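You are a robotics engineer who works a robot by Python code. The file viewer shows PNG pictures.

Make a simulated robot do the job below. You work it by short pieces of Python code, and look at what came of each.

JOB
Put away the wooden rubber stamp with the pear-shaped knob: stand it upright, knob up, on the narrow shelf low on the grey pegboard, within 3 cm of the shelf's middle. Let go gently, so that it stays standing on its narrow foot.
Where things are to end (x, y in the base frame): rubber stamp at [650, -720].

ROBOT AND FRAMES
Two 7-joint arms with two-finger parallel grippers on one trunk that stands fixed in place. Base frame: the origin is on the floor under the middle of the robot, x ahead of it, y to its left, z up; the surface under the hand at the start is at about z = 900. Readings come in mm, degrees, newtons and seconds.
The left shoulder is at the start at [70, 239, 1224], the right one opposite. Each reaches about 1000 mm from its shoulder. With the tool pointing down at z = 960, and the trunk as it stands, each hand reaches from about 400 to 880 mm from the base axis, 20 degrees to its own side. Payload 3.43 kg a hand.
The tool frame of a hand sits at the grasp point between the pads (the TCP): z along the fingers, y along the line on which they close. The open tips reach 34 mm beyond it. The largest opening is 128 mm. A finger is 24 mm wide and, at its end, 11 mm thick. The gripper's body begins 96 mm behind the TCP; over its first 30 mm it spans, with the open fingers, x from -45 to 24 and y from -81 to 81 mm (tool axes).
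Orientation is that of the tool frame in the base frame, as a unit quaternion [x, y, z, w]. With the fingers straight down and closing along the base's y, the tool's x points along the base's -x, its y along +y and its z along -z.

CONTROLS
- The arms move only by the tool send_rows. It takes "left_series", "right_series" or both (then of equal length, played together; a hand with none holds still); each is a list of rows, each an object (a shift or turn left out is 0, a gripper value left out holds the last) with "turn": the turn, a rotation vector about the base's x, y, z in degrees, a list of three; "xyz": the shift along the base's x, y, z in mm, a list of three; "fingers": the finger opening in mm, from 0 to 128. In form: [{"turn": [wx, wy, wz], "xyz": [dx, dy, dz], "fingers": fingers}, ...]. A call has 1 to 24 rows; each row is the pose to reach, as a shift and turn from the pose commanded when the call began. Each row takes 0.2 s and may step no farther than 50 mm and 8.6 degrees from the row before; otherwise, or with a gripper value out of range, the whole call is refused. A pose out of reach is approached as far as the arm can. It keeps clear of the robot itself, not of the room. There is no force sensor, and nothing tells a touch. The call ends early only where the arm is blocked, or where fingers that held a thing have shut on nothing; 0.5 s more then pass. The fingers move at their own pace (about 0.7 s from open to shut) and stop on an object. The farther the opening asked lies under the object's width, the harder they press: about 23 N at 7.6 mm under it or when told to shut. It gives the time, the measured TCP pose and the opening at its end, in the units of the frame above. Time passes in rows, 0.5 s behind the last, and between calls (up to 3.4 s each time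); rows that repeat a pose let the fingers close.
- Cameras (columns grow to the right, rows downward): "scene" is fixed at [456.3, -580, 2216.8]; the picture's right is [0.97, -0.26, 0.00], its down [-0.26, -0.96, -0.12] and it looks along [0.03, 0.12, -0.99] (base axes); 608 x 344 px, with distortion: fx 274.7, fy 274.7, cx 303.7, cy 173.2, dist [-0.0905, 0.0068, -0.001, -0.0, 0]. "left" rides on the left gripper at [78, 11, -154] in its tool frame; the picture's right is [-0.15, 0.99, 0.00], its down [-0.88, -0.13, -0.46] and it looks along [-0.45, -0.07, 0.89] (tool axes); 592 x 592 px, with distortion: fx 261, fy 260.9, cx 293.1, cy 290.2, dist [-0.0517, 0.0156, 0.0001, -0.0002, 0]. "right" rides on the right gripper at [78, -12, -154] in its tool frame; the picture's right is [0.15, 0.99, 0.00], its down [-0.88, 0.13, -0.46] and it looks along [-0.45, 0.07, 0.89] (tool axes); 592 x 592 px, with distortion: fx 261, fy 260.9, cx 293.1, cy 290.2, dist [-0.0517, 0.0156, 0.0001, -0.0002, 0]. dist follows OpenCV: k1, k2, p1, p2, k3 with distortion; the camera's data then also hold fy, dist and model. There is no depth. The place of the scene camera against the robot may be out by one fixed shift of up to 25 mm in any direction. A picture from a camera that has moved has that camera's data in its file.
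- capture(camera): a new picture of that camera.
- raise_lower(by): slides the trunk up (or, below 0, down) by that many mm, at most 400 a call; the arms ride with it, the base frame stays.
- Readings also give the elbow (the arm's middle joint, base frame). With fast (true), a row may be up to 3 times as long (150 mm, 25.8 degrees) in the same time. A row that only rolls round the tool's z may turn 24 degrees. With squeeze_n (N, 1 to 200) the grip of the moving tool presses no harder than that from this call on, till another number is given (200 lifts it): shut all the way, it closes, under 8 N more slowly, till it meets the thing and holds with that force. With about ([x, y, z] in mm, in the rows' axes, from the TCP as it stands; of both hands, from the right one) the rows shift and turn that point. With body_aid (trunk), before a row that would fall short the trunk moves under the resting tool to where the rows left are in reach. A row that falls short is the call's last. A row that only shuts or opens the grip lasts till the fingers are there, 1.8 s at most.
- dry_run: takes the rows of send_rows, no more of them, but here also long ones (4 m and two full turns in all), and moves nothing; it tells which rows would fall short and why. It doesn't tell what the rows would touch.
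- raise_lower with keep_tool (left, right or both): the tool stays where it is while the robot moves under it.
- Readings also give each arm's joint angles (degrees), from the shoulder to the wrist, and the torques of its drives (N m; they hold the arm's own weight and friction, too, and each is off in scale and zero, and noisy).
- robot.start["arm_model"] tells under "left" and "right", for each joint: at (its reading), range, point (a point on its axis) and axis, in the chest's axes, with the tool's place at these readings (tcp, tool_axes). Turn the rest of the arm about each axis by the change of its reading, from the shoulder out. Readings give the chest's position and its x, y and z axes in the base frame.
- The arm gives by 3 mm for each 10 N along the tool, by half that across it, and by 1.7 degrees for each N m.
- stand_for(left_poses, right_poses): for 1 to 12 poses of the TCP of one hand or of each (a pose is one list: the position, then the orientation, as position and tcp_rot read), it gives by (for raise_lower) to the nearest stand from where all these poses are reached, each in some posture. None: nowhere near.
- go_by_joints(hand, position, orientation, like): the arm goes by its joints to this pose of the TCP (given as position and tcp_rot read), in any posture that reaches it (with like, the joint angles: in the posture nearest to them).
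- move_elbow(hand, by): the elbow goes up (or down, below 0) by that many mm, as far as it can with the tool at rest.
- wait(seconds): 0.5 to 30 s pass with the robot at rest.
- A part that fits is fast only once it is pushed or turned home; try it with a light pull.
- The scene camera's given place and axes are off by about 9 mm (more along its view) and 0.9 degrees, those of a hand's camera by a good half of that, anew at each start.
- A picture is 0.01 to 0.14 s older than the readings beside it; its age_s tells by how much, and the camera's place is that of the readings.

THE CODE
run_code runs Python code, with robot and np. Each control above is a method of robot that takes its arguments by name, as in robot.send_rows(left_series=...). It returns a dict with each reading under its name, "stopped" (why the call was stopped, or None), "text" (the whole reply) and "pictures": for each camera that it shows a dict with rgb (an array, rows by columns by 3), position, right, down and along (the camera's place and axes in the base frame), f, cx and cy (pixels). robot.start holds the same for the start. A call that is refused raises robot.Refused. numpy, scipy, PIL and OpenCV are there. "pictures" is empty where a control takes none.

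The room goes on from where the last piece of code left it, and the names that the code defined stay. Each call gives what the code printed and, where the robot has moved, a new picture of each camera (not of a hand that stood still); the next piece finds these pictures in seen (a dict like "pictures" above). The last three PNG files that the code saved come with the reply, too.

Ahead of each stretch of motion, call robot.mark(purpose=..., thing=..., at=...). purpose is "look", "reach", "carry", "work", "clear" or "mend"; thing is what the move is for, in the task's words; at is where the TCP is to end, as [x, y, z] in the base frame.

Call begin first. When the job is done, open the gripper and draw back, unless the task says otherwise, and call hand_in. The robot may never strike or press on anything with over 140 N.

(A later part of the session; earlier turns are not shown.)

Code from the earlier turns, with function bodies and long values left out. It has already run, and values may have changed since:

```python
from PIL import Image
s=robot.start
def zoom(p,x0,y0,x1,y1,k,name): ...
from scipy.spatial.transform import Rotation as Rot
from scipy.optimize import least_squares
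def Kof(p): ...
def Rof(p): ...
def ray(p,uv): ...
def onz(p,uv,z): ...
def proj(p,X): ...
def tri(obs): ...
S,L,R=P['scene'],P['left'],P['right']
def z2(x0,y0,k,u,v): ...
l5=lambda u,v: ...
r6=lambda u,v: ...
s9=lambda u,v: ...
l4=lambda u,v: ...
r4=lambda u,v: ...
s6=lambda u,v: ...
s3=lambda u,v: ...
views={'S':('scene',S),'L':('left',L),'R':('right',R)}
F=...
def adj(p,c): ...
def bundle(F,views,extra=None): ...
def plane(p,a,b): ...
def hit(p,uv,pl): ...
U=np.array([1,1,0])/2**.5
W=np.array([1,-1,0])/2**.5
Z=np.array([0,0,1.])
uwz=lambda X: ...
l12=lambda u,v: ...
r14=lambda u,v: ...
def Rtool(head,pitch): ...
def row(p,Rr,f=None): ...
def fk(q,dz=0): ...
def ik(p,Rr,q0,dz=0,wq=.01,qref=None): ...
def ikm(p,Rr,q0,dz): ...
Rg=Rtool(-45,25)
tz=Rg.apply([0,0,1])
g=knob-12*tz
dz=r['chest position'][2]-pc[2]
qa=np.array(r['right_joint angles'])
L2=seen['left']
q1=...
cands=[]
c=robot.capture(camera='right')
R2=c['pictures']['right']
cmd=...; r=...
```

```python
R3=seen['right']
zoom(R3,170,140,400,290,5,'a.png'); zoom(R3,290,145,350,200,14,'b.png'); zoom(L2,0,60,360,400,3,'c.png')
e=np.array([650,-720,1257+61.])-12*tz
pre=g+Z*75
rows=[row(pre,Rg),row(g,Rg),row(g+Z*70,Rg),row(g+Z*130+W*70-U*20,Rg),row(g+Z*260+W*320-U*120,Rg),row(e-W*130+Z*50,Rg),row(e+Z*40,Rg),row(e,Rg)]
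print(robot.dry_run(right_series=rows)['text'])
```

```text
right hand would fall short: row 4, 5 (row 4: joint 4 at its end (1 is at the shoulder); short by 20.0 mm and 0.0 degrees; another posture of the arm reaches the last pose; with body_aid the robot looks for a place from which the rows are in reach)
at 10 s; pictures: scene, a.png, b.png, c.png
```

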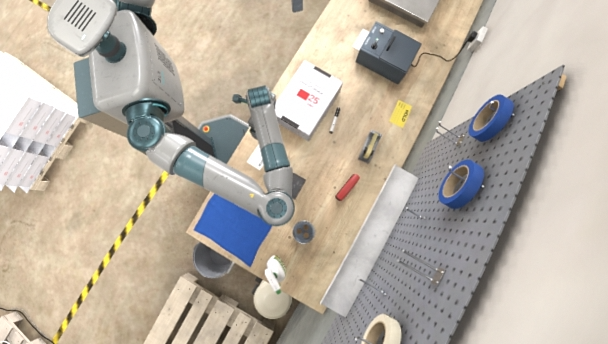

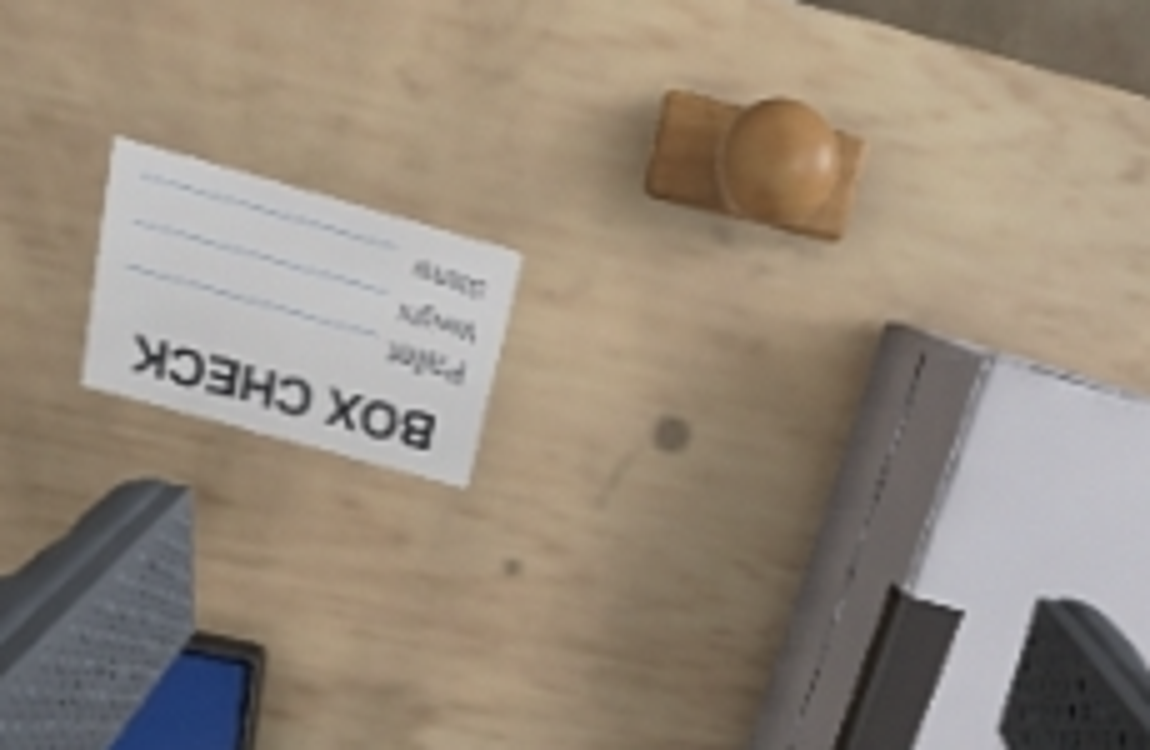

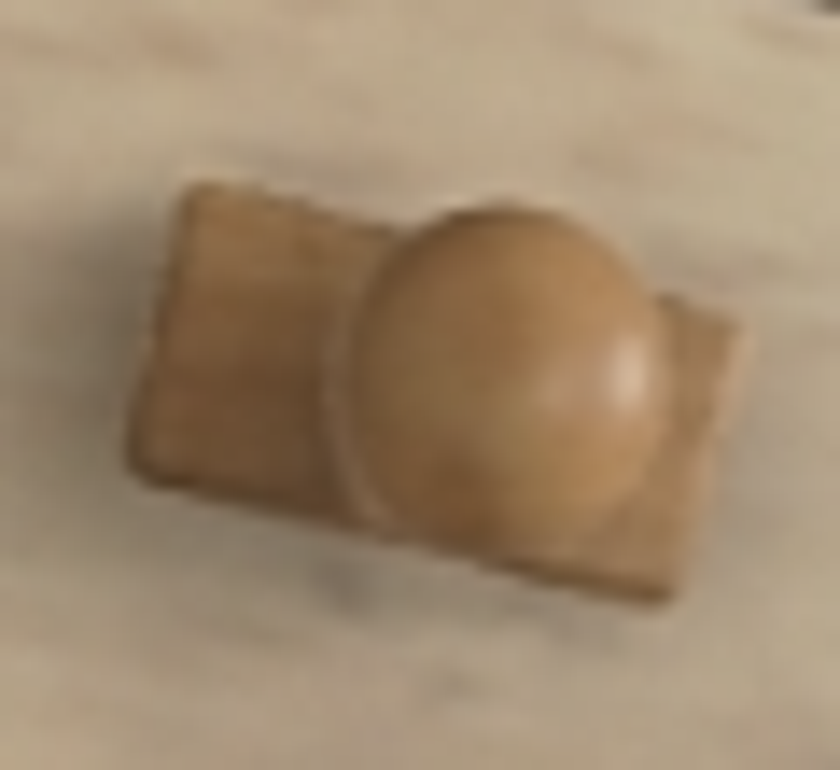

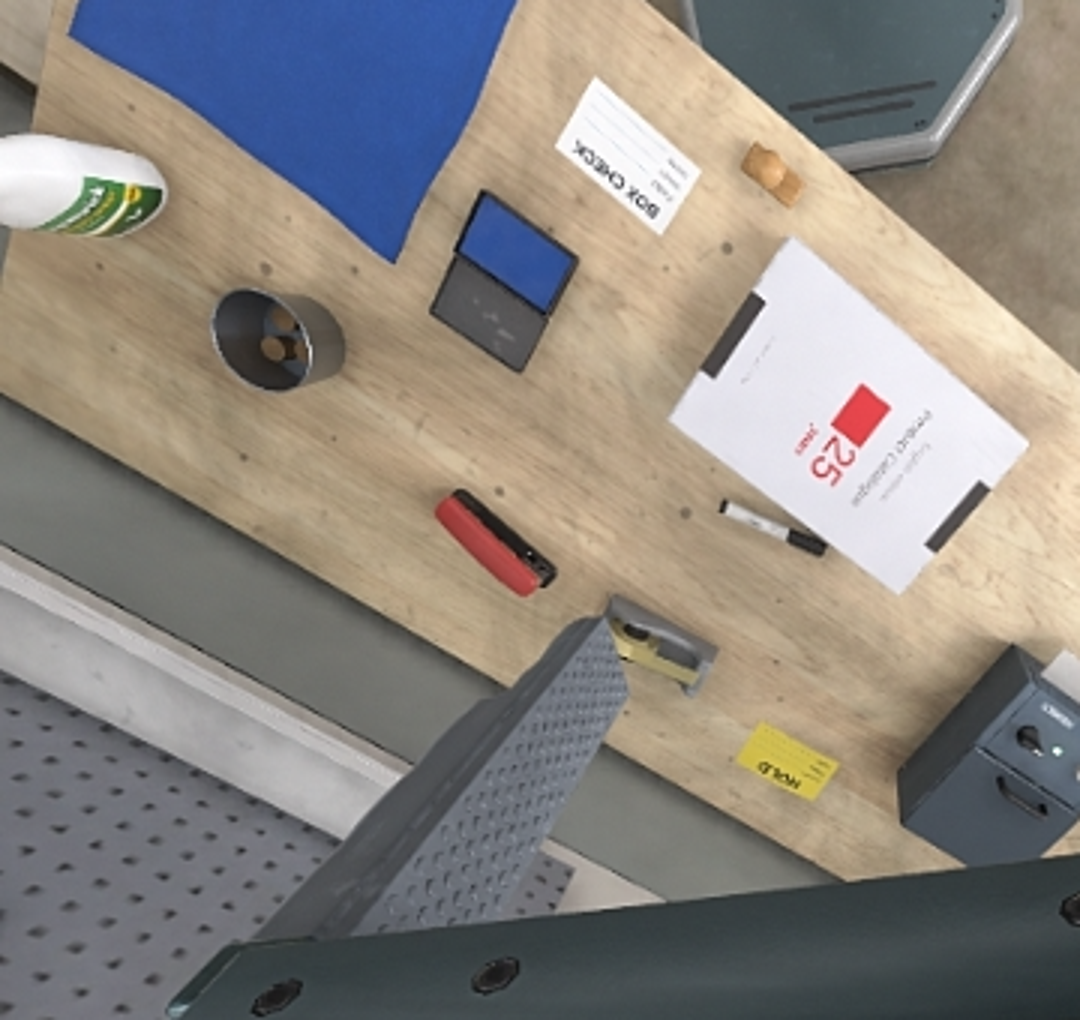

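```python
views['R3']=('right',R3); views['L2']=('left',L2)
a5=lambda u,v:z2(170,140,5,u,v); b14=lambda u,v:z2(290,145,14,u,v); c3=lambda u,v:z2(0,60,3,u,v)
for n,uv in {'cA':(115,134),'cB':(523,255),'cC':(467,490),'cD':(81,384),'k1':(671,434),'k2':(511,567),'b1':(992,353)}.items(): F[n][1]['R3']=a5(*uv)
F['knob'][1]['R3']=b14(512,380)
for n,uv in {'cA':(595,76),'cB':(702,171),'cC':(662,235),'cD':(555,144),'k1':(726,247),'k2':(666,268),'k3':(265,269),'k4':(354,270),'k5':(244,457),'k6':(499,491),'k7':(685,513),'k8':(333,438),'cl1':(395,265),'cl2':(68,35),'b1':(790,237),'b2':(668,418)}.items(): F[n][1]['L2']=c3(*uv)
C,A,pts,zt=bundle(F,views)
print('foot',[uwz(onz(A['R3'],b14(*uv),zt+18)) for uv in [(192,180),(755,320),(675,595),(135,465)]])
print('knob',uwz(pts['knob']),np.linalg.norm(onz(A['R3'],b14(350,380),pts['knob'][2])-onz(A['R3'],b14(675,380),pts['knob'][2])),'box',uwz(pts['b1']))
back=plane(A['S'],s6(649,168),s6(214,1002)); front=plane(A['S'],s6(508,90),s6(62,920))
print('back',[uwz(hit(A['L'],l4(*uv),back)) for uv in [(0,998),(215,1078)]],[uwz(hit(A['L2'],c3(*uv),back)) for uv in [(0,668),(340,840)]],[uwz(hit(A['R'],r4(*uv),back)) for uv in [(0,1264)]])
print('front hi',[uwz(hit(A['L'],l4(*uv),front)) for uv in [(0,890),(268,1010)]],[uwz(hit(A['R'],r4(*uv),front)) for uv in [(0,1148),(112,1222)]])
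```

```text
scene [-3.62, -12.16, 16.88, 0.68, 0.16, 0.0]
left [3.14, 0.99, -3.19, -0.04, 0.63, -0.13]
right [-2.17, 5.62, 5.1, -0.23, 0.16, 0.41]
table 896.3341768822062 3.3901246321837144 cost 26.992547161510927
cA [ 252.7 -271.1  896.4] [1.7 1.8 3.4] {'L': [-0.0, 0.1], 'R': [0.2, -0.3], 'S': [0.3, 0.1], 'R3': [0.1, 0.1], 'L2': [-0.0, -0.2]}
cB [ 347.1 -186.4  896.3] [1.6 1.7 3.4] {'L': [-0.2, 0.1], 'R': [0.1, -0.1], 'S': [-0.3, 0.3], 'R3': [0.2, 0.0], 'L2': [-0.0, 0.1]}
cC [ 397.9 -242.2  896.3] [1.5 1.7 3.4] {'L': [-0.0, 0.0], 'R': [-0.1, -0.1], 'S': [-0.1, -0.3], 'R3': [0.1, -0.2], 'L2': [-0.3, 0.4]}
cD [ 303.4 -327.6  896.3] [1.6 1.8 3.4] {'L': [-0.3, -0.1], 'R': [0.1, -0.1], 'S': [0.0, -0.3], 'R3': [-0.1, -0.1], 'L2': [0.0, 0.7]}
k1 [ 418.3 -176.3  896.3] [1.5 1.7 3.4] {'L': [-0.1, 0.0], 'R': [0.2, -0.1], 'S': [0.0, 0.2], 'R3': [-0.1, 0.0], 'L2': [0.3, 0.1]}
k2 [ 427.7 -244.8  896.3] [1.5 1.7 3.4] {'L': [0.0, -0.0], 'R': [0.1, -0.1], 'R3': [0.0, 0.1], 'L2': [-0.1, -0.0]}
k3 [ 361.7 -671.4  896.3] [2.2 2.3 3.4] {'L': [-0.1, 0.1], 'R': [-0.0, -0.2], 'S': [-0.1, -0.1], 'L2': [0.1, 0.0]}
k4 [ 377.4 -576.   896.3] [2.  2.1 3.4] {'L': [-0.2, 0.2], 'R': [0.0, -0.0], 'S': [-0.0, -0.1], 'L2': [0.1, -0.1]}
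k5 [ 542.9 -791.6  896.3] [2.7 2.6 3.4] {'L': [-0.1, -0.1], 'R': [0.1, 0.1], 'S': [0.1, 0.1], 'L2': [0.0, -0.1]}
k6 [ 629.  -502.4  896.3] [2.1 2.  3.4] {'L': [0.1, -0.1], 'R': [-0.1, 0.1], 'S': [-0.0, 0.1], 'L2': [0.1, 0.0]}
k7 [ 688.  -288.7  896.3] [1.9 2.  3.4] {'L': [-0.1, -0.1], 'S': [0.2, -0.2], 'L2': [-0.0, -0.0]}
k8 [ 539.6 -674.9  896.4] [2.4 2.4 3.4] {'L': [-0.0, -0.1], 'S': [0.0, 0.3], 'L2': [0.2, 0.0]}
tc [  418.8 -1050.2   896.3] [3.6 3.8 3.4] {'R': [-0.2, 0.2], 'S': [-0.3, -0.2]}
cl1 [ 380.4 -530.2  897.1] [1.9 2.2 4.1] {'L': [-0.1, 0.0], 'R': [-0.2, -0.4], 'S': [0.4, -0.7], 'L2': [0.0, 0.0]}
cl2 [ 151.  -756.1  902.4] [2.5 3.5 4.6] {'R': [0.2, 0.2], 'S': [0.0, 0.4], 'L2': [-0.0, -0.2]}
b1 [ 424.9  -98.2 1006.5] [1.6 1.9 3.7] {'L': [0.4, -0.2], 'R': [-0.5, 0.2], 'S': [-0.3, -0.1], 'R3': [-0.1, 0.4], 'L2': [0.5, -0.8]}
b2 [ 567.9 -251.8 1007.9] [1.7 2.  4.9] {'L': [0.0, -0.1], 'S': [-0.2, 0.0], 'L2': [-0.0, 0.3]}
knob [ 362.8 -113.6  959.2] [1.6 1.8 4. ] {'L': [0.0, 0.2], 'R': [0.4, 0.4], 'S': [0.3, 0.2], 'R3': [-0.3, -0.2]}
foot [array([145.3, 323.3, 914.3]), array([205.3, 322.5, 914.3]), array([204.8, 350.3, 914.3]), array([146. , 351. , 914.3])]
knob [176.2 336.8 959.2] 30.22386357919566 box [ 231.   369.8 1006.5]
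back [array([  89.7, 1020.1, 1256. ]), array([ 189.3, 1020.2, 1253.4])] [array([-101.1, 1022. , 1254.2]), array([ 194.4, 1018.4, 1258.8])] [array([-138.3, 1022.4, 1253.7])]
front hi [array([  86.6,  921.9, 1269.7]), array([ 205. ,  920.8, 1272.6])] [array([-169.7,  923.3, 1268. ]), array([-115.7,  922.8, 1269.4])]
at 10 s; pictures: none, as the robot has not moved
```

```python
from scipy.interpolate import CubicSpline, PchipInterpolator
def plan(way,Rend=None,n=8,f=None,ease=.6):
    pts_=np.array([cmd['p']]+[np.array(w,float) for w in way]); d=np.r_[0,np.cumsum(np.linalg.norm(np.diff(pts_,axis=0),axis=1))]
    sp=PchipInterpolator(d/d[-1],np.array([uwz(p) for p in pts_]))
    Rend=cmd['R'] if Rend is None else Rend; rv=(Rend*cmd['R'].inv()).as_rotvec()
    rows=[]
    for i in range(1,n+1):
        t=i/n; t=(1-ease)*t+ease*(3*t*t-2*t**3); x=sp(t)
        rows.append(row(x[0]*U+x[1]*W+x[2]*Z,Rot.from_rotvec(rv*t)*cmd['R'],None if f is None else (f(i/n) if callable(f) else f)))
    return rows,{'p':pts_[-1],'R':Rend}
def go(rows,end,**k):
    global cmd,r
    r=robot.send_rows(right_series=rows,**k); cmd=end
    print(r['stopped'],{a:r[a] for a in r if a.startswith('right') or a in('time_s','chest position')}); print('cmd',end['p'])
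knob=np.array([362,-114.5,959.]); g=knob-12*tz
rows,end=plan([g+Z*65],Rg,n=8,f=lambda t:max(64,128-64*t/.75))
t=robot.dry_run(right_series=rows)['text']; print(t)
if 'short' not in t:
    robot.mark(purpose='reach',thing='wooden rubber stamp with the pear-shaped knob',at=g.tolist())
    go(rows,end)
```

```text
every row is in reach
None {'time_s': 12.7, 'right_position': [358.5, -114.1, 1034.9], 'right_tcp_rot': [0.374, 0.902, -0.083, 0.198], 'right_grip_width': 64.1, 'right_joint angles': [79.1, 12.0, -119.7, 138.2, -122.6, 102.9, -2.5], 'right_joint torques': [21.25, 0.28, 6.05, 4.83, -0.16, 0.5, 0.03], 'right_elbow': [483.0, -297.8, 1340.1], "right joints allow a turn about the tool's z of": [180.0, -190.0], 'chest position': [7.0, -0.2, 1433.6]}
cmd [ 358.4 -110.9 1034.9]
at 13 s; pictures: scene, right
```

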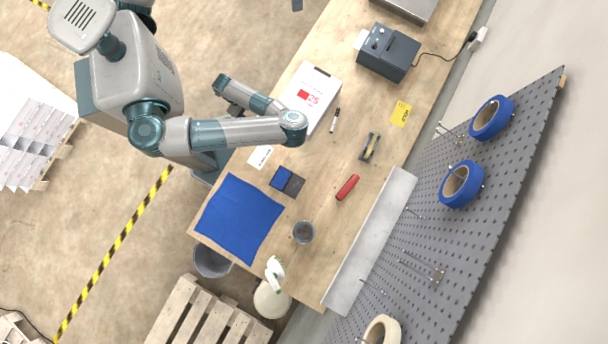

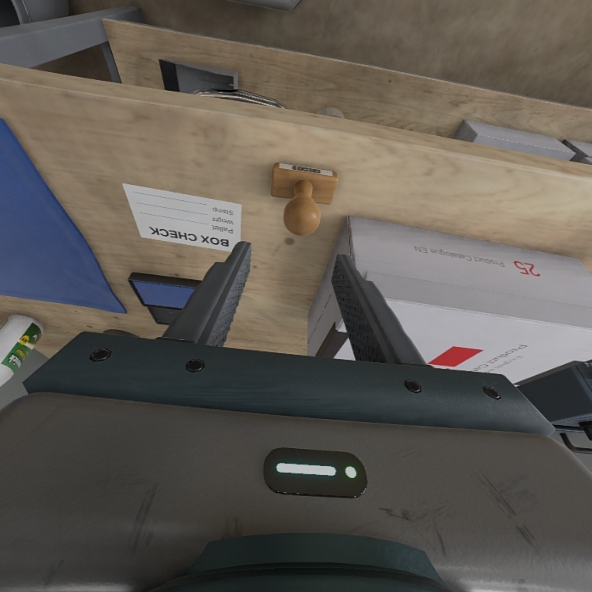

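```python
print(seen['right']['position'])
c=robot.capture(camera='right'); print(c['text']); R4=c['pictures']['right']; print(R4['position'])
zoom(R4,110,140,380,310,5,'a.png'); zoom(R4,260,150,350,250,10,'b.png')
```

```text
[ 256.1  -25.2 1140.5]
taken
[ 256.1  -25.2 1140.5]
at 13 s; pictures: a.png, b.png
```

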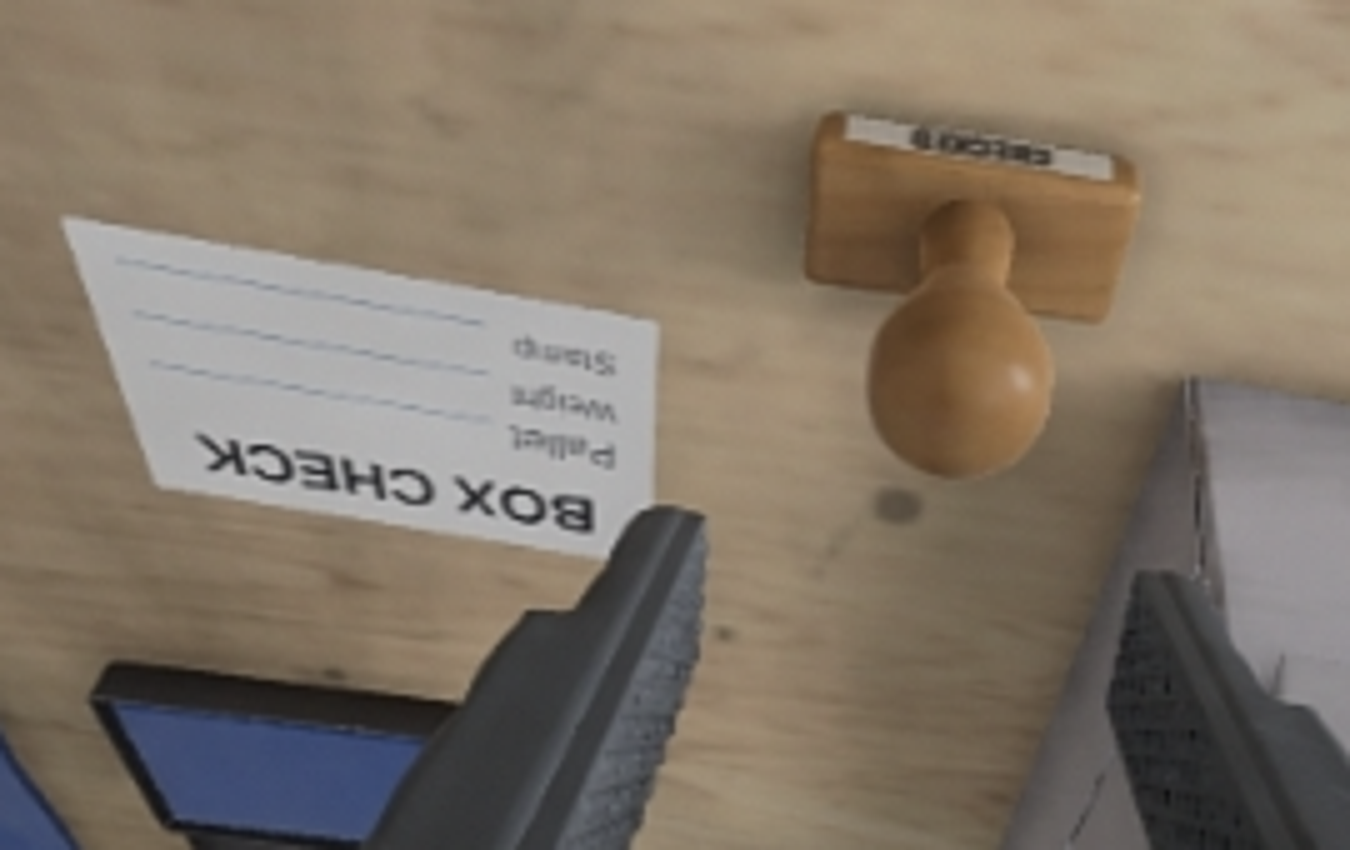

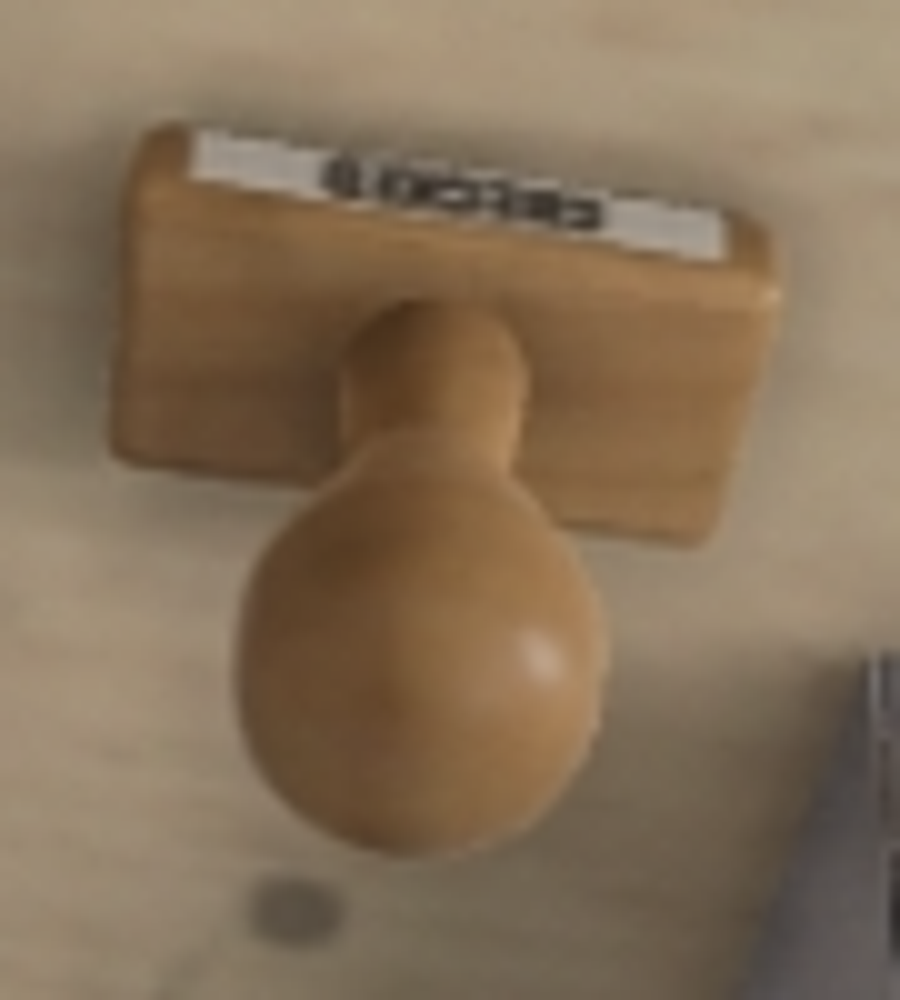

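```python
views['R4']=('right',R4)
d5=lambda u,v:z2(110,140,5,u,v); e10=lambda u,v:z2(260,150,10,u,v)
for n,uv in {'cA':(60,214),'cB':(660,322),'cD':(157,487),'k1':(897,506),'k2':(724,633)}.items(): F[n][1]['R4']=d5(*uv)
F['knob'][1]['R4']=e10(422,668)
pose4=(np.array(r['right_position']),Rot.from_quat(r['right_tcp_rot']))
def intool(p,pose):
    q=dict(p);q['position']=pose[1].inv().apply(p['position']-pose[0])
    for k in('right','down','along'):q[k]=pose[1].inv().apply(p[k])
    return q
CT=intool(R4,pose4); print(CT['position'],np.round(CT['along'],3).tolist())
print(intool(R,(np.array(s['right_position']),Rot.from_quat(s['right_tcp_rot'])))['position'],intool(R3,(np.array([399.7,-189.8,1170.6]),Rot.from_quat([0.343,0.938,0.016,-0.04])))['position'])
tips=[(-32,d5(707,517)),(32,d5(1136,573)),(-64,a5(190,487)),(64,a5(1037,600))]
for cc in (np.zeros(6),C['right']):
    print([np.round(proj(adj(CT,cc),[12,y,34])[0]-uv,1).tolist() for y,uv in tips],[onz(adj(CT,cc),uv,34) for y,uv in tips])
def bundle(F,views,show=True):
    names=list(F); cams=['scene','left','right']; vs=list(views); nv=len(vs)
    X0=np.array([tri([(views[v][1],uv) for v,uv in F[n][1].items()])[0] for n in names])
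    o0=22+6*nv
    x0=np.r_[np.zeros(18),900,12,0,34,np.zeros(6*nv),X0.ravel()]
    sig=np.r_[[12,12,15],[.55]*3,[3,3,3.5],[.3]*3,[3,3,3.5],[.3]*3]
    sv=np.tile([.5,.5,.5,.08,.08,.08],nv)
    def cams_(x): return {v:adj(views[v][1],x[6*cams.index(views[v][0]):][:6]+x[22+6*i:28+6*i]) for i,v in enumerate(vs)}
    idx={v:[i for i,n in enumerate(names) if v in F[n][1]] for v in vs}; UV={v:np.array([F[names[i]][1][v] for i in idx[v]]) for v in vs}
    tb=[i for i,n in enumerate(names) if F[n][0]]
    def res(x):
        A=cams_(x);X=x[o0:].reshape(-1,3)
        r=[x[:18]/sig,[(x[18]-900)/8],(x[19:22]-[12,0,34])/[4,.7,1.5],x[22:o0]/sv,(X[tb,2]-x[18])/.3]
        r.append((proj(adj(CT,x[12:18]),[[x[19],y+np.sign(y)*x[20],x[21]] for y,_ in tips])-[uv for _,uv in tips]).ravel()/.7)
        for v in vs: r.append((proj(A[v],X[idx[v]])-UV[v]).ravel()/.35)
        return np.concatenate(r)
    o=least_squares(res,x0,loss='soft_l1',f_scale=2)
    x=o.x; C={c:x[6*i:6*i+6] for i,c in enumerate(cams)}
    sd=np.sqrt(np.diag(np.linalg.inv(o.jac.T@o.jac))); A=cams_(x)
    for c in C: print(c,np.round(C[c],2).tolist())
    print('table',x[18],sd[18],'tip',x[19:22],'cost',o.cost)
    pts=dict(zip(names,x[o0:].reshape(-1,3)))
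    for i,n in enumerate(names):
        if show is True or show(n): print(n,pts[n],uwz(pts[n]),sd[o0+3*i:o0+3+3*i],{v:np.round(proj(A[v],pts[n])[0]-uv,1).tolist() for v,uv in F[n][1].items()})
    return C,A,pts,x[18]
C,A,pts,zt=bundle(F,views,lambda n:n in('knob','cA','cB','k1','b1'))
kn=pts['knob']; kw=kn@W
print('foot top',[uwz(onz(A['R4'],e10(*uv),zt+20)) for uv in [(122,195),(785,295),(715,550),(105,462)]])
print('front face low',[uwz(hit(A['R4'],e10(*uv),(W*(kw-13.5),W))) for uv in [(190,122),(728,205),(190,205),(728,288)]])
print('width',np.linalg.norm(onz(A['R4'],e10(235,668),kn[2])-onz(A['R4'],e10(609,668),kn[2])))
```

```text
[  78.5   -9.9 -152.6] [-0.45, 0.067, 0.89]
[  77.1  -10.5 -152.3] [  77.3  -11.5 -152.2]
[[-0.4, 8.0], [-2.4, 8.6], [0.1, 8.1], [-2.3, 9.0]] [array([ 18.2, -32.2,  34. ]), array([19. , 32.3, 34. ]), array([ 18.2, -64.1,  34. ]), array([19.4, 63.6, 34. ])]
[[0.4, -1.6], [0.6, -1.0], [-0.4, -1.5], [1.6, -0.6]] [array([ 10.8, -32.2,  34. ]), array([11.1, 31.7, 34. ]), array([ 11. , -63.7,  34. ]), array([11.3, 62.9, 34. ])]
scene [-4.96, -13.22, 16.58, 0.64, 0.2, 0.1]
left [4.94, 1.17, -1.95, -0.01, 0.42, -0.13]
right [-1.83, 6.29, 3.62, -0.28, 0.09, 0.52]
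table 899.0986302667999 1.769250993972661 tip [10.4  0.1 34.2] cost 32.730629154801065
cA [ 253.1 -270.7  899.1] [-12.4 370.4 899.1] [1.4 1.2 1.8] {'L': [-0.0, -0.0], 'R': [0.1, -0.2], 'S': [0.3, 0.1], 'R3': [0.0, 0.1], 'L2': [-0.1, -0.3], 'R4': [0.1, 0.0]}
cB [ 347.7 -186.3  899.1] [114.1 377.6 899.1] [1.3 1.2 1.8] {'L': [-0.1, 0.1], 'R': [0.1, -0.0], 'S': [-0.3, 0.3], 'R3': [0.3, 0.0], 'L2': [-0.0, 0.1], 'R4': [-0.1, -0.0]}
k1 [ 418.7 -176.4  899.1] [171.3 420.8 899.1] [1.2 1.2 1.8] {'L': [-0.1, 0.1], 'R': [0.2, -0.1], 'S': [0.0, 0.2], 'R3': [-0.0, 0.0], 'L2': [0.3, 0.1], 'R4': [-0.1, -0.0]}
b1 [ 425.3  -98.4 1008.7] [ 231.2  370.3 1008.7] [1.3 1.4 2.3] {'L': [0.3, -0.2], 'R': [-0.6, 0.1], 'S': [-0.2, -0.1], 'R3': [-0.1, 0.4], 'L2': [0.4, -0.8]}
knob [ 363.3 -113.8  961.7] [176.5 337.4 961.7] [1.3 1.2 1.7] {'L': [0.0, 0.1], 'R': [0.3, 0.4], 'S': [0.3, 0.2], 'R3': [-0.3, -0.2], 'R4': [0.0, 0.0]}
foot top [array([145.8, 322.8, 919.1]), array([205.8, 322.7, 919.1]), array([205.9, 349.6, 919.1]), array([145.9, 349.7, 919.1])]
front face low [array([150.4, 323.9, 901.7]), array([201.6, 323.9, 901.6]), array([151.8, 323.9, 917.1]), array([200.9, 323.9, 917.2])]
width 31.107811721759283
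at 13 s; pictures: none, as the robot has not moved
```

```python
knob=176.1*U+336.9*W+961.7*Z; g=knob-12*tz
cmd['p']=np.array(r['right_position'])+Rg.apply([.4,.35,-.1])
rows,end=plan([g],Rg,n=5,f=lambda t:64-14*t)
go(rows,end)
R5=robot.capture(camera='right')['pictures']['right']; zoom(R5,215,170,375,350,6,'a.png')
print(proj(adj(R5,C['right']),knob),proj(adj(CT,C['right']),[0,0,12]))
```

```text
None {'time_s': 14.1, 'right_position': [358.7, -106.7, 972.2], 'right_tcp_rot': [0.374, 0.902, -0.085, 0.198], 'right_grip_width': 50.1, 'right_joint angles': [73.5, 10.9, -124.6, 131.1, -129.9, 100.0, -4.3], 'right_joint torques': [20.32, -0.65, 6.07, 5.11, -0.16, 0.4, 0.04], 'right_elbow': [477.3, -293.6, 1294.9], "right joints allow a turn about the tool's z of": [190.0, -180.0], 'chest position': [7.0, -0.3, 1433.7]}
cmd [ 359.2 -110.1  972.6]
[[290.5 274.3]] [[292.5 273.1]]
at 14 s; pictures: scene, right, a.png
```

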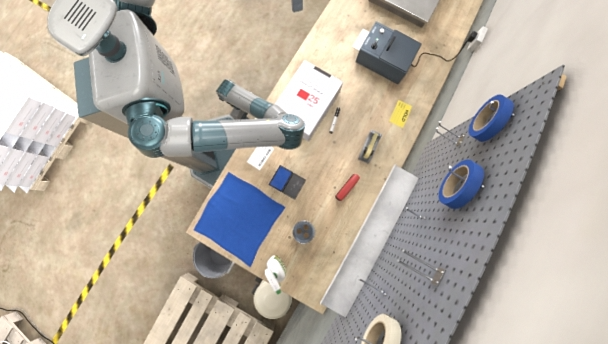

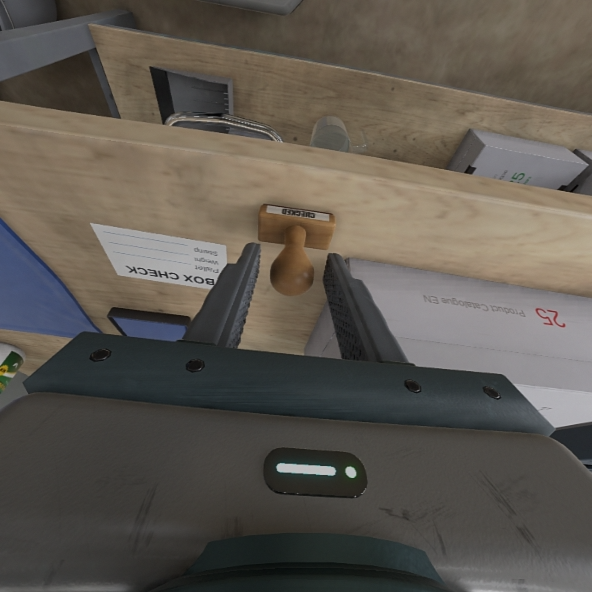

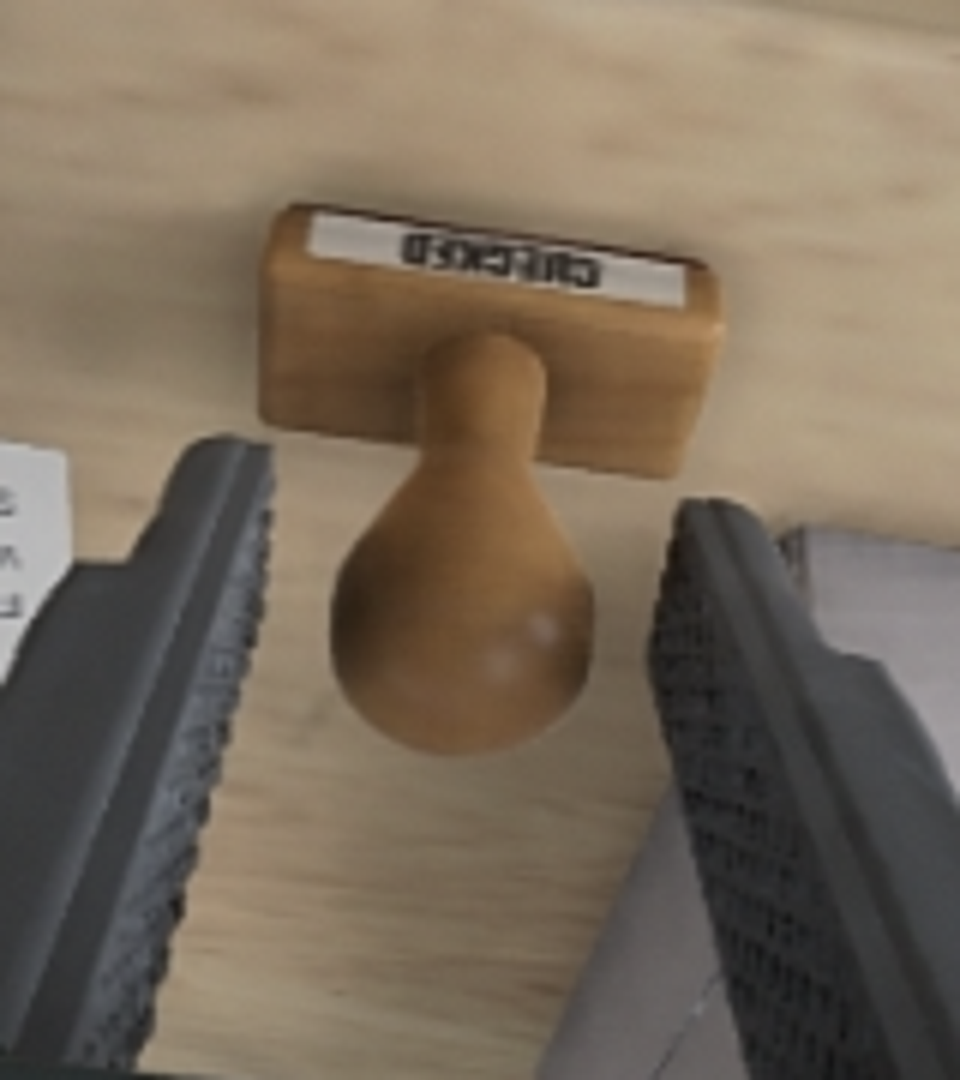

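```python
pose5=(np.array(r['right_position']),Rot.from_quat(r['right_tcp_rot'])); print(intool(R5,pose5)['position'])
go([{'fingers':0}],cmd,squeeze_n=20)
R6=robot.capture(camera='right')['pictures']['right']; zoom(R6,215,170,375,350,6,'a.png'); print(R5['position'],R6['position'])
pose6=(np.array(r['right_position']),Rot.from_quat(r['right_tcp_rot']))
xyz=lambda u,w,z:u*U+w*W+z*Z
print(uwz(g),uwz(e))
way=[xyz(172,332,1025),xyz(135,400,1045),xyz(90,530,1085),xyz(30,680,1210),xyz(-25,790,1350),xyz(-49.5,850,1378)]
rows,end=plan(way,Rg,n=24)
print(robot.dry_run(right_series=rows)['text'])
q=np.array(r['right_joint angles'])
for x in rows:
    X=cmd['p']+x['xyz'];q,er=ik(X,Rg,q,dz);print(uwz(X),q,round(er,1))
```

```text
[  77.6  -10.8 -152.8]
None {'time_s': 15.2, 'right_position': [359.6, -106.9, 972.0], 'right_tcp_rot': [0.373, 0.902, -0.084, 0.199], 'right_grip_width': 30.3, 'right_joint angles': [73.5, 11.0, -124.6, 131.2, -130.0, 100.0, -4.3], 'right_joint torques': [20.07, -0.72, 6.14, 5.66, -0.15, 0.57, 0.02], 'right_elbow': [471.8, -295.2, 1294.2], "right joints allow a turn about the tool's z of": [190.0, -180.0], 'chest position': [7.0, -0.2, 1433.6]}
cmd [ 359.2 -110.1  972.6]
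[ 256.4  -18.5 1078.2] [ 255.4  -19.1 1077.7]
[176.1 331.8 972.6] [ -49.5  963.7 1328.9]
every row is in reach
[175.7 331.8 991. ] [  75.2   11.9 -123.6  133.  -128.6  100.3   -4.5] 0.0
[ 174.2  331.9 1011.6] [  76.8   12.  -121.9  135.3 -126.1  101.6   -3.8] 0.0
[ 171.5  332.2 1026.3] [  78.    12.3 -120.7  137.2 -124.4  102.5   -3.1] 0.0
[ 161.8  346.8 1034.2] [  79.4   14.9 -121.1  139.2 -124.7  102.    -4. ] 0.0
[ 145.5  377.8 1040.2] [  81.7   20.5 -122.9  141.4 -126.9  100.    -7.1] 0.0
[ 131.2  409.1 1047.7] [  74.    31.  -112.3  142.  -130.6  106.9  -19.9] 3.9
[ 119.6  440.4 1056.1] [  63.5   39.6  -97.1  142.  -134.7  113.   -34.5] 6.5
[ 108.5  474.2 1065.3] [  58.8   45.9  -88.2  142.  -136.4  113.   -44.2] 4.9
[  97.5  508.4 1076.2] [  60.4   51.8  -86.5  142.  -135.6  109.   -49.4] 0.1
[  86.   540.8 1090.4] [  62.4   57.1  -84.9  140.8 -133.6  105.2  -54.7] 0.0
[  74.2  572.  1109.8] [  64.8   61.9  -83.   139.4 -130.7  102.   -60.1] 0.0
[  62.5  602.2 1133.7] [  67.5   66.2  -80.8  137.6 -127.2   99.6  -65.8] 0.0
[  50.9  631.1 1160.3] [  70.4   69.8  -78.6  135.4 -123.4   98.1  -71.7] 0.0
[  39.4  658.5 1187.8] [  73.2   72.8  -76.5  132.6 -119.8   97.2  -77.7] 0.0
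[  28.1  684.2 1214.5] [  75.7   75.1  -74.6  129.5 -116.7   97.   -83.4] 0.0
[  17.2  706.6 1243.2] [  78.4   76.7  -72.7  126.3 -113.7   97.7  -88.8] 0.0
[   6.9  726.4 1273.2] [  81.2   77.6  -70.8  123.  -111.1   99.2  -93.8] 0.0
[  -2.9  745.1 1301.4] [  83.7   78.   -69.1  119.5 -109.2  100.9  -98.5] 0.0
[ -12.4  763.5 1325.5] [  85.9   78.1  -67.8  115.7 -108.2  102.4 -103. ] 0.0
[ -21.4  782.1 1344. ] [  87.5   77.9  -66.9  111.7 -107.9  103.3 -107.3] 0.0
[ -29.9  801.1 1357. ] [  88.7   77.7  -66.4  107.8 -108.1  103.7 -111.3] 0.0
[ -37.6  820.  1366.5] [  89.6   77.3  -66.1  103.8 -108.7  103.6 -115. ] 0.0
[ -44.3  836.7 1373.4] [  90.3   76.8  -66.   100.3 -109.3  103.4 -118.3] 0.0
[ -49.5  850.  1378. ] [  90.8   76.3  -65.9   97.4 -109.9  103.1 -120.8] 0.0
at 15 s; pictures: scene, right, a.png
```

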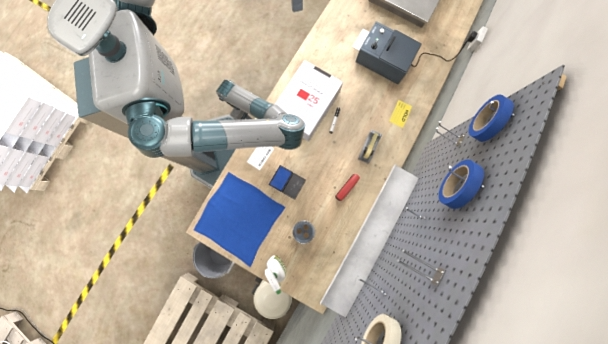

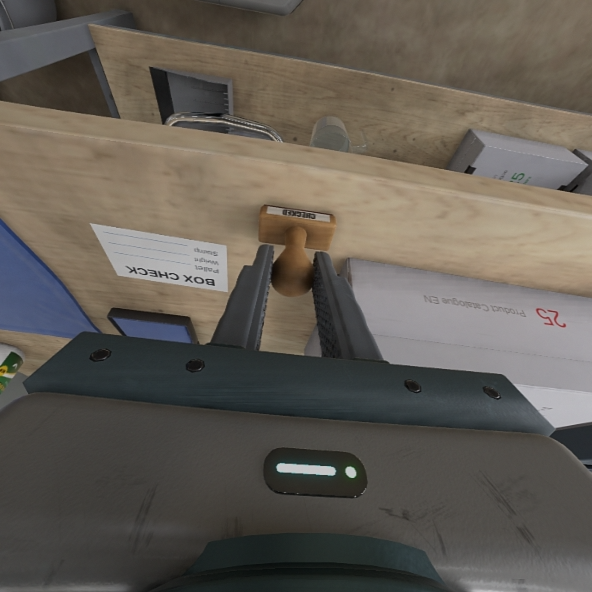

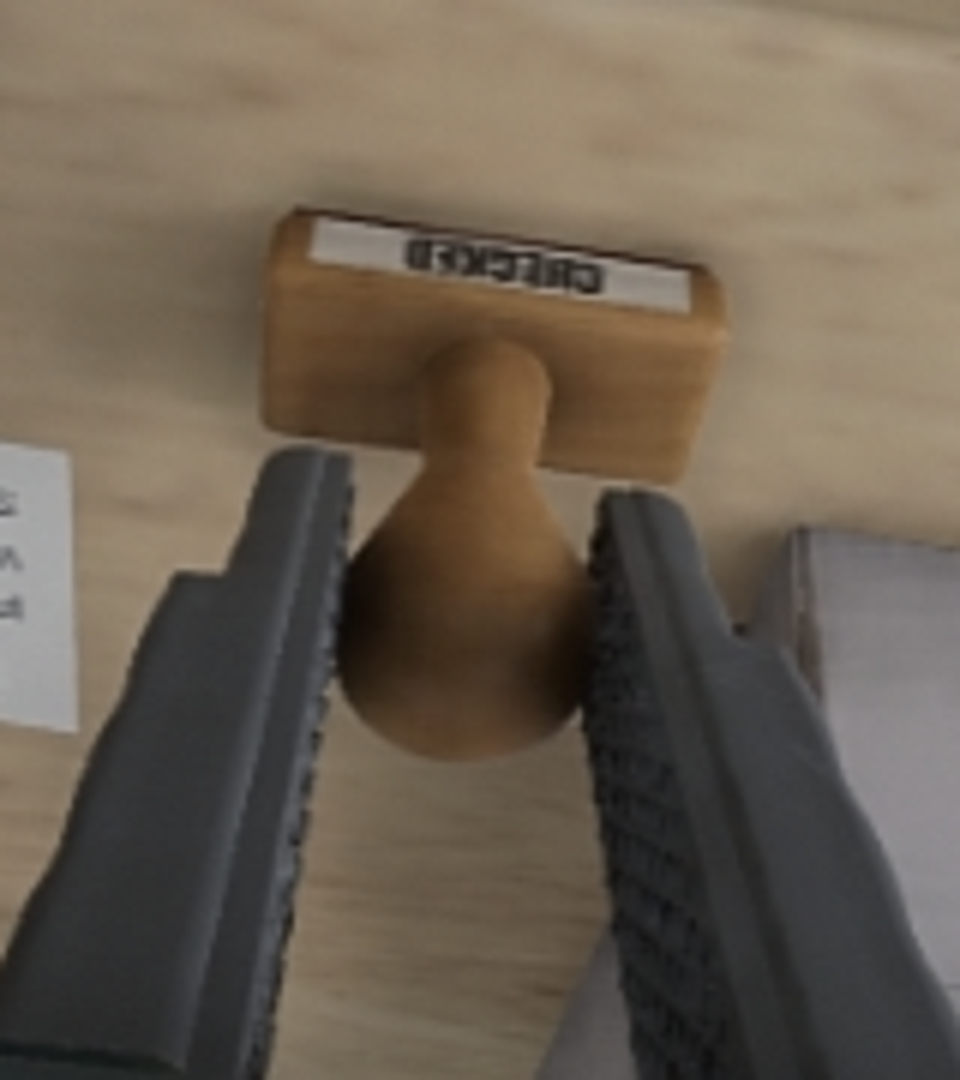

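```python
cmd['p']=np.array([359.0,-107.2,972.2])
way=[xyz(175,334,1025),xyz(155,410,1048),xyz(115,540,1085),xyz(40,690,1210),xyz(-25,795,1345),xyz(-49.5,860,1378)]
rows,end=plan(way,Rg,n=22)
t=robot.dry_run(right_series=rows)['text']; print(t)
if 'short' not in t:
    robot.mark(purpose='carry',thing='wooden rubber stamp to the middle of the narrow shelf on the pegboard',at=e.tolist())
    go(rows,end)
    R7=robot.capture(camera='right')['pictures']['right']; pose7=(np.array(r['right_position']),Rot.from_quat(r['right_tcp_rot']))
    zoom(R7,215,170,375,350,6,'a.png'); zoom(R7,0,150,592,400,3,'b.png')
```

```text
every row is in reach
stopped in row 10 (right hand): the held thing left the tool; the commanded pose is now the measured one {'time_s': 17.7, 'right_position': [473.7, -324.0, 1100.4], 'right_tcp_rot': [0.373, 0.903, -0.082, 0.199], 'right_grip_width': 0.2, 'right_joint angles': [97.2, 51.7, -123.8, 137.5, -126.6, 85.8, -42.7], 'right_joint torques': [18.52, -0.96, 6.73, 3.12, -0.45, 0.45, 0.04], 'right_elbow': [356.9, -558.0, 1451.2], "right joints allow a turn about the tool's z of": [230.0, -140.0], 'chest position': [5.4, -0.9, 1433.7]}
cmd [ 573.1 -643.1 1378. ]
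at 18 s; pictures: scene, right, a.png, b.png
```

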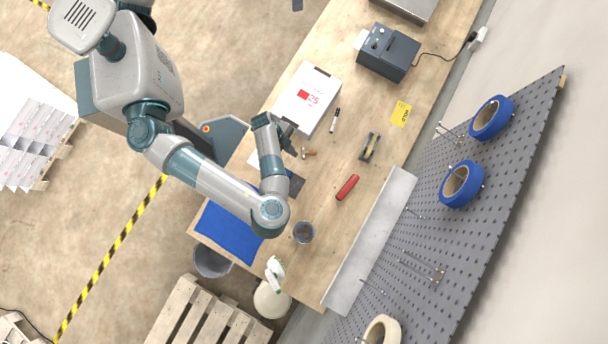

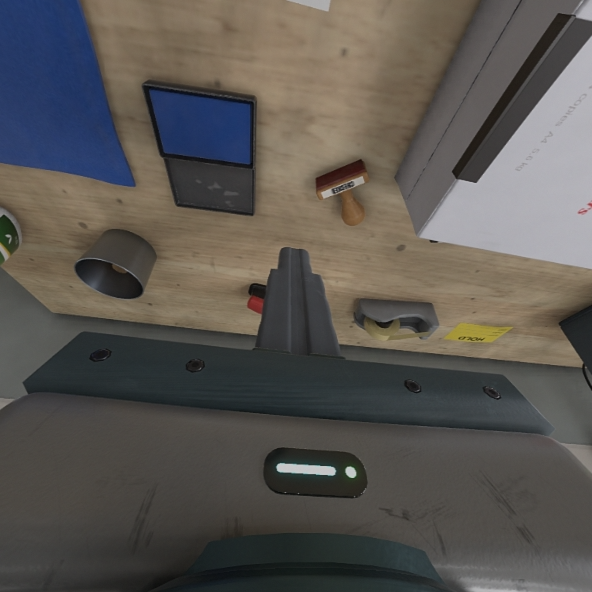

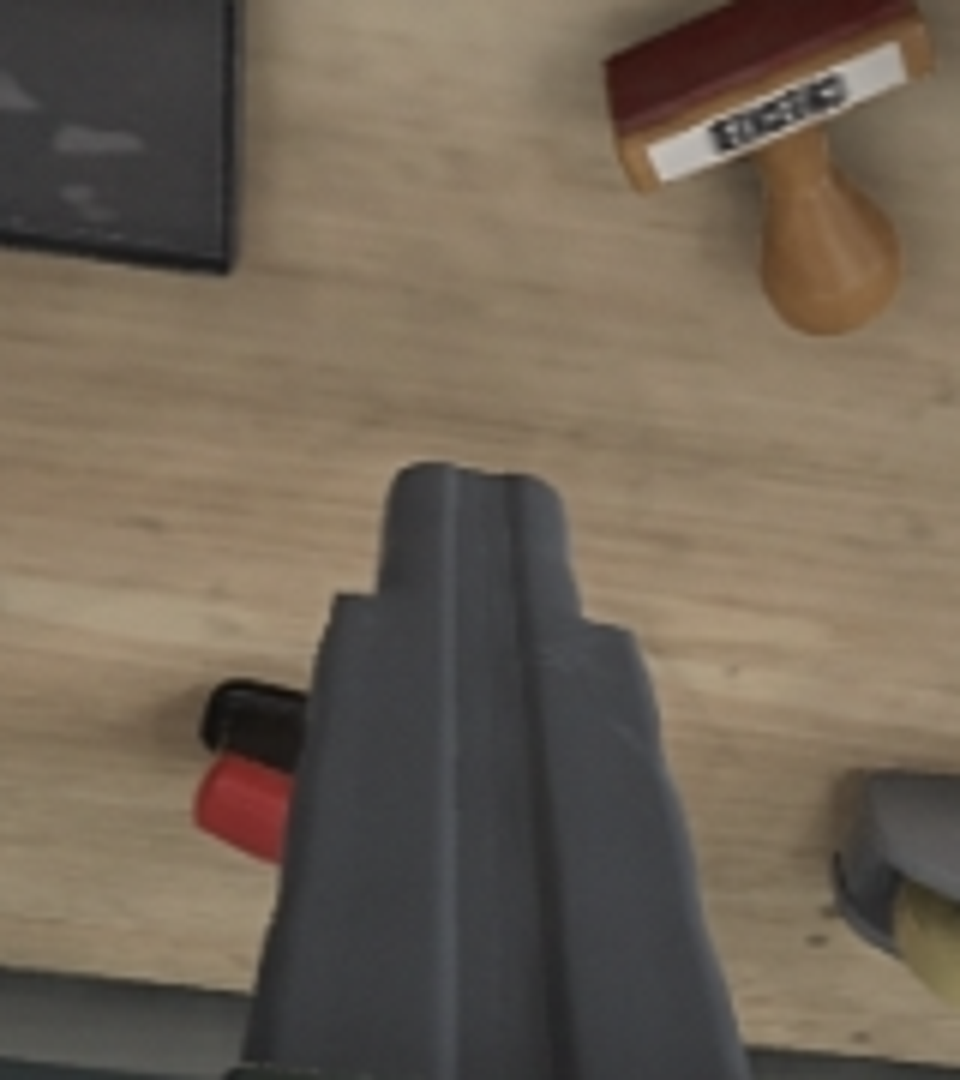

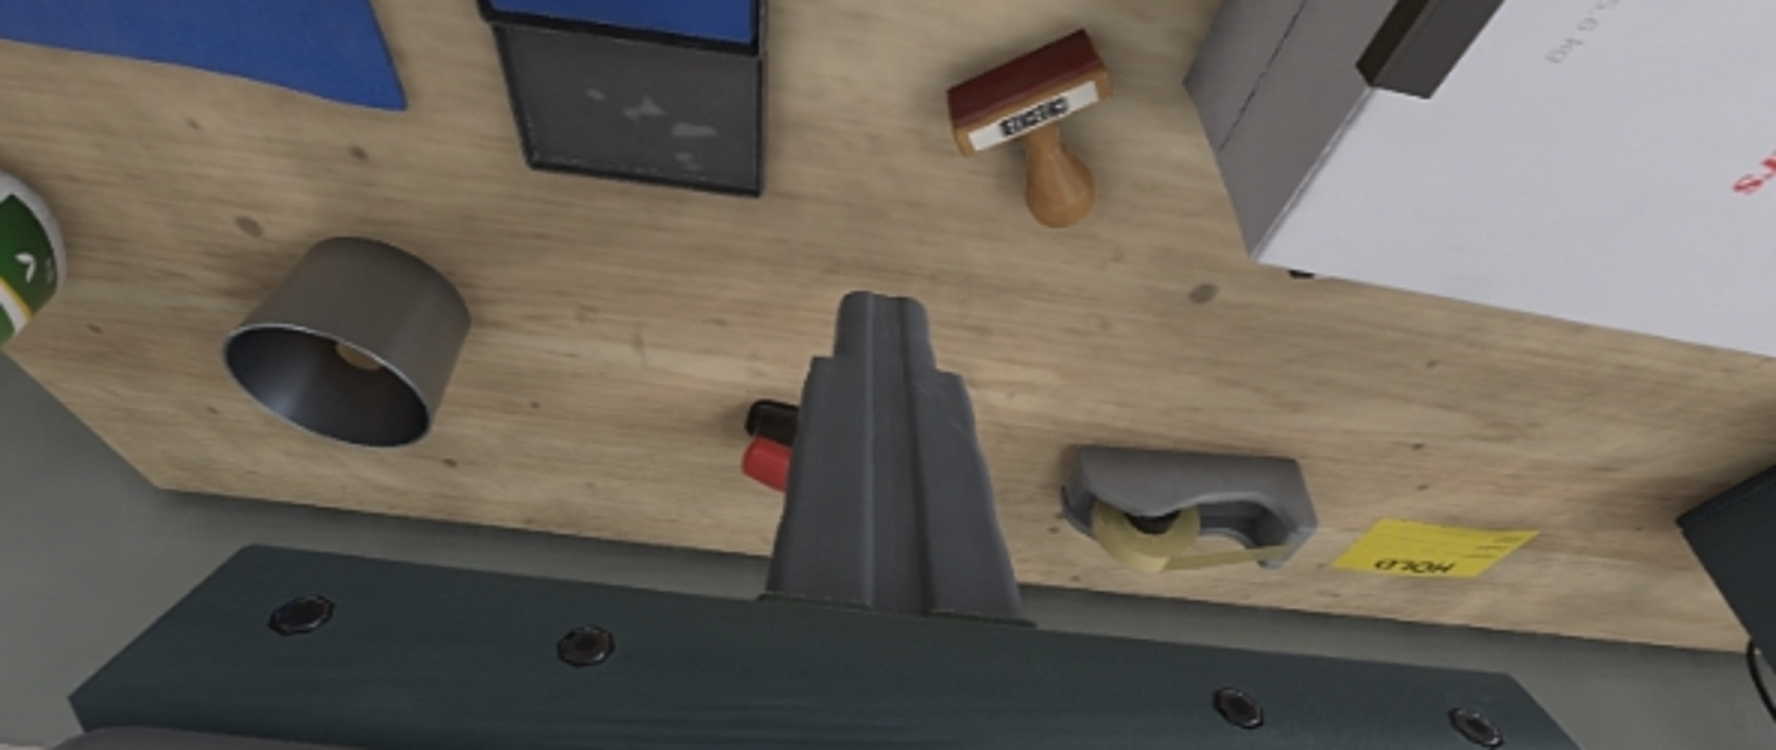

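```python
print(r['text'])
cmd={'p':np.array(r['right_position'],float),'R':Rot.from_quat(r['right_tcp_rot'])}
R7=robot.capture(camera='right')['pictures']['right']; L3=robot.capture(camera='left')['pictures']['left']; S3=robot.capture(camera='scene')['pictures']['scene']
print(intool(R7,pose7)['position'])
zoom(R7,300,145,400,240,10,'a.png'); zoom(L3,0,60,360,400,3,'b.png'); zoom(R7,0,0,480,330,3,'c.png')
```

```text
time_s: 17.7
left_position: [565.4, -45.8, 1675.6]
left_tcp_rot: [-0.001, 1.0, 0.0, -0.001]
left_grip_width: 128.1
left_joint angles: [139.2, -5.5, -104.7, 40.2, -42.7, 114.9, -129.9]
left_joint torques: [20.59, 5.51, 3.18, -4.53, 0.03, -0.06, -0.01]
left_elbow: [353.1, 167.2, 1748.7]
right_position: [473.7, -324.0, 1100.4]
right_tcp_rot: [0.373, 0.903, -0.082, 0.199]
right_grip_width: 0.2
right_joint angles: [97.2, 51.7, -123.8, 137.5, -126.6, 85.8, -42.7]
right_joint torques: [18.52, -0.96, 6.73, 3.12, -0.45, 0.45, 0.04]
right_elbow: [356.9, -558.0, 1451.2]
right joints allow a turn about the tool's z of: [230.0, -140.0]
trunk travel left (down, up): [-914.0, 26.0]
chest position: [5.4, -0.9, 1433.7]
chest axes: [[1.0, 0.0, -0.004], [0.0, 1.0, 0.0011], [0.004, -0.0011, 1.0]]
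stopped in row 10 (right hand): the held thing left the tool; the commanded pose is now the measured one
[  78.6  -10.7 -152.4]
at 18 s; pictures: a.png, b.png, c.png
```

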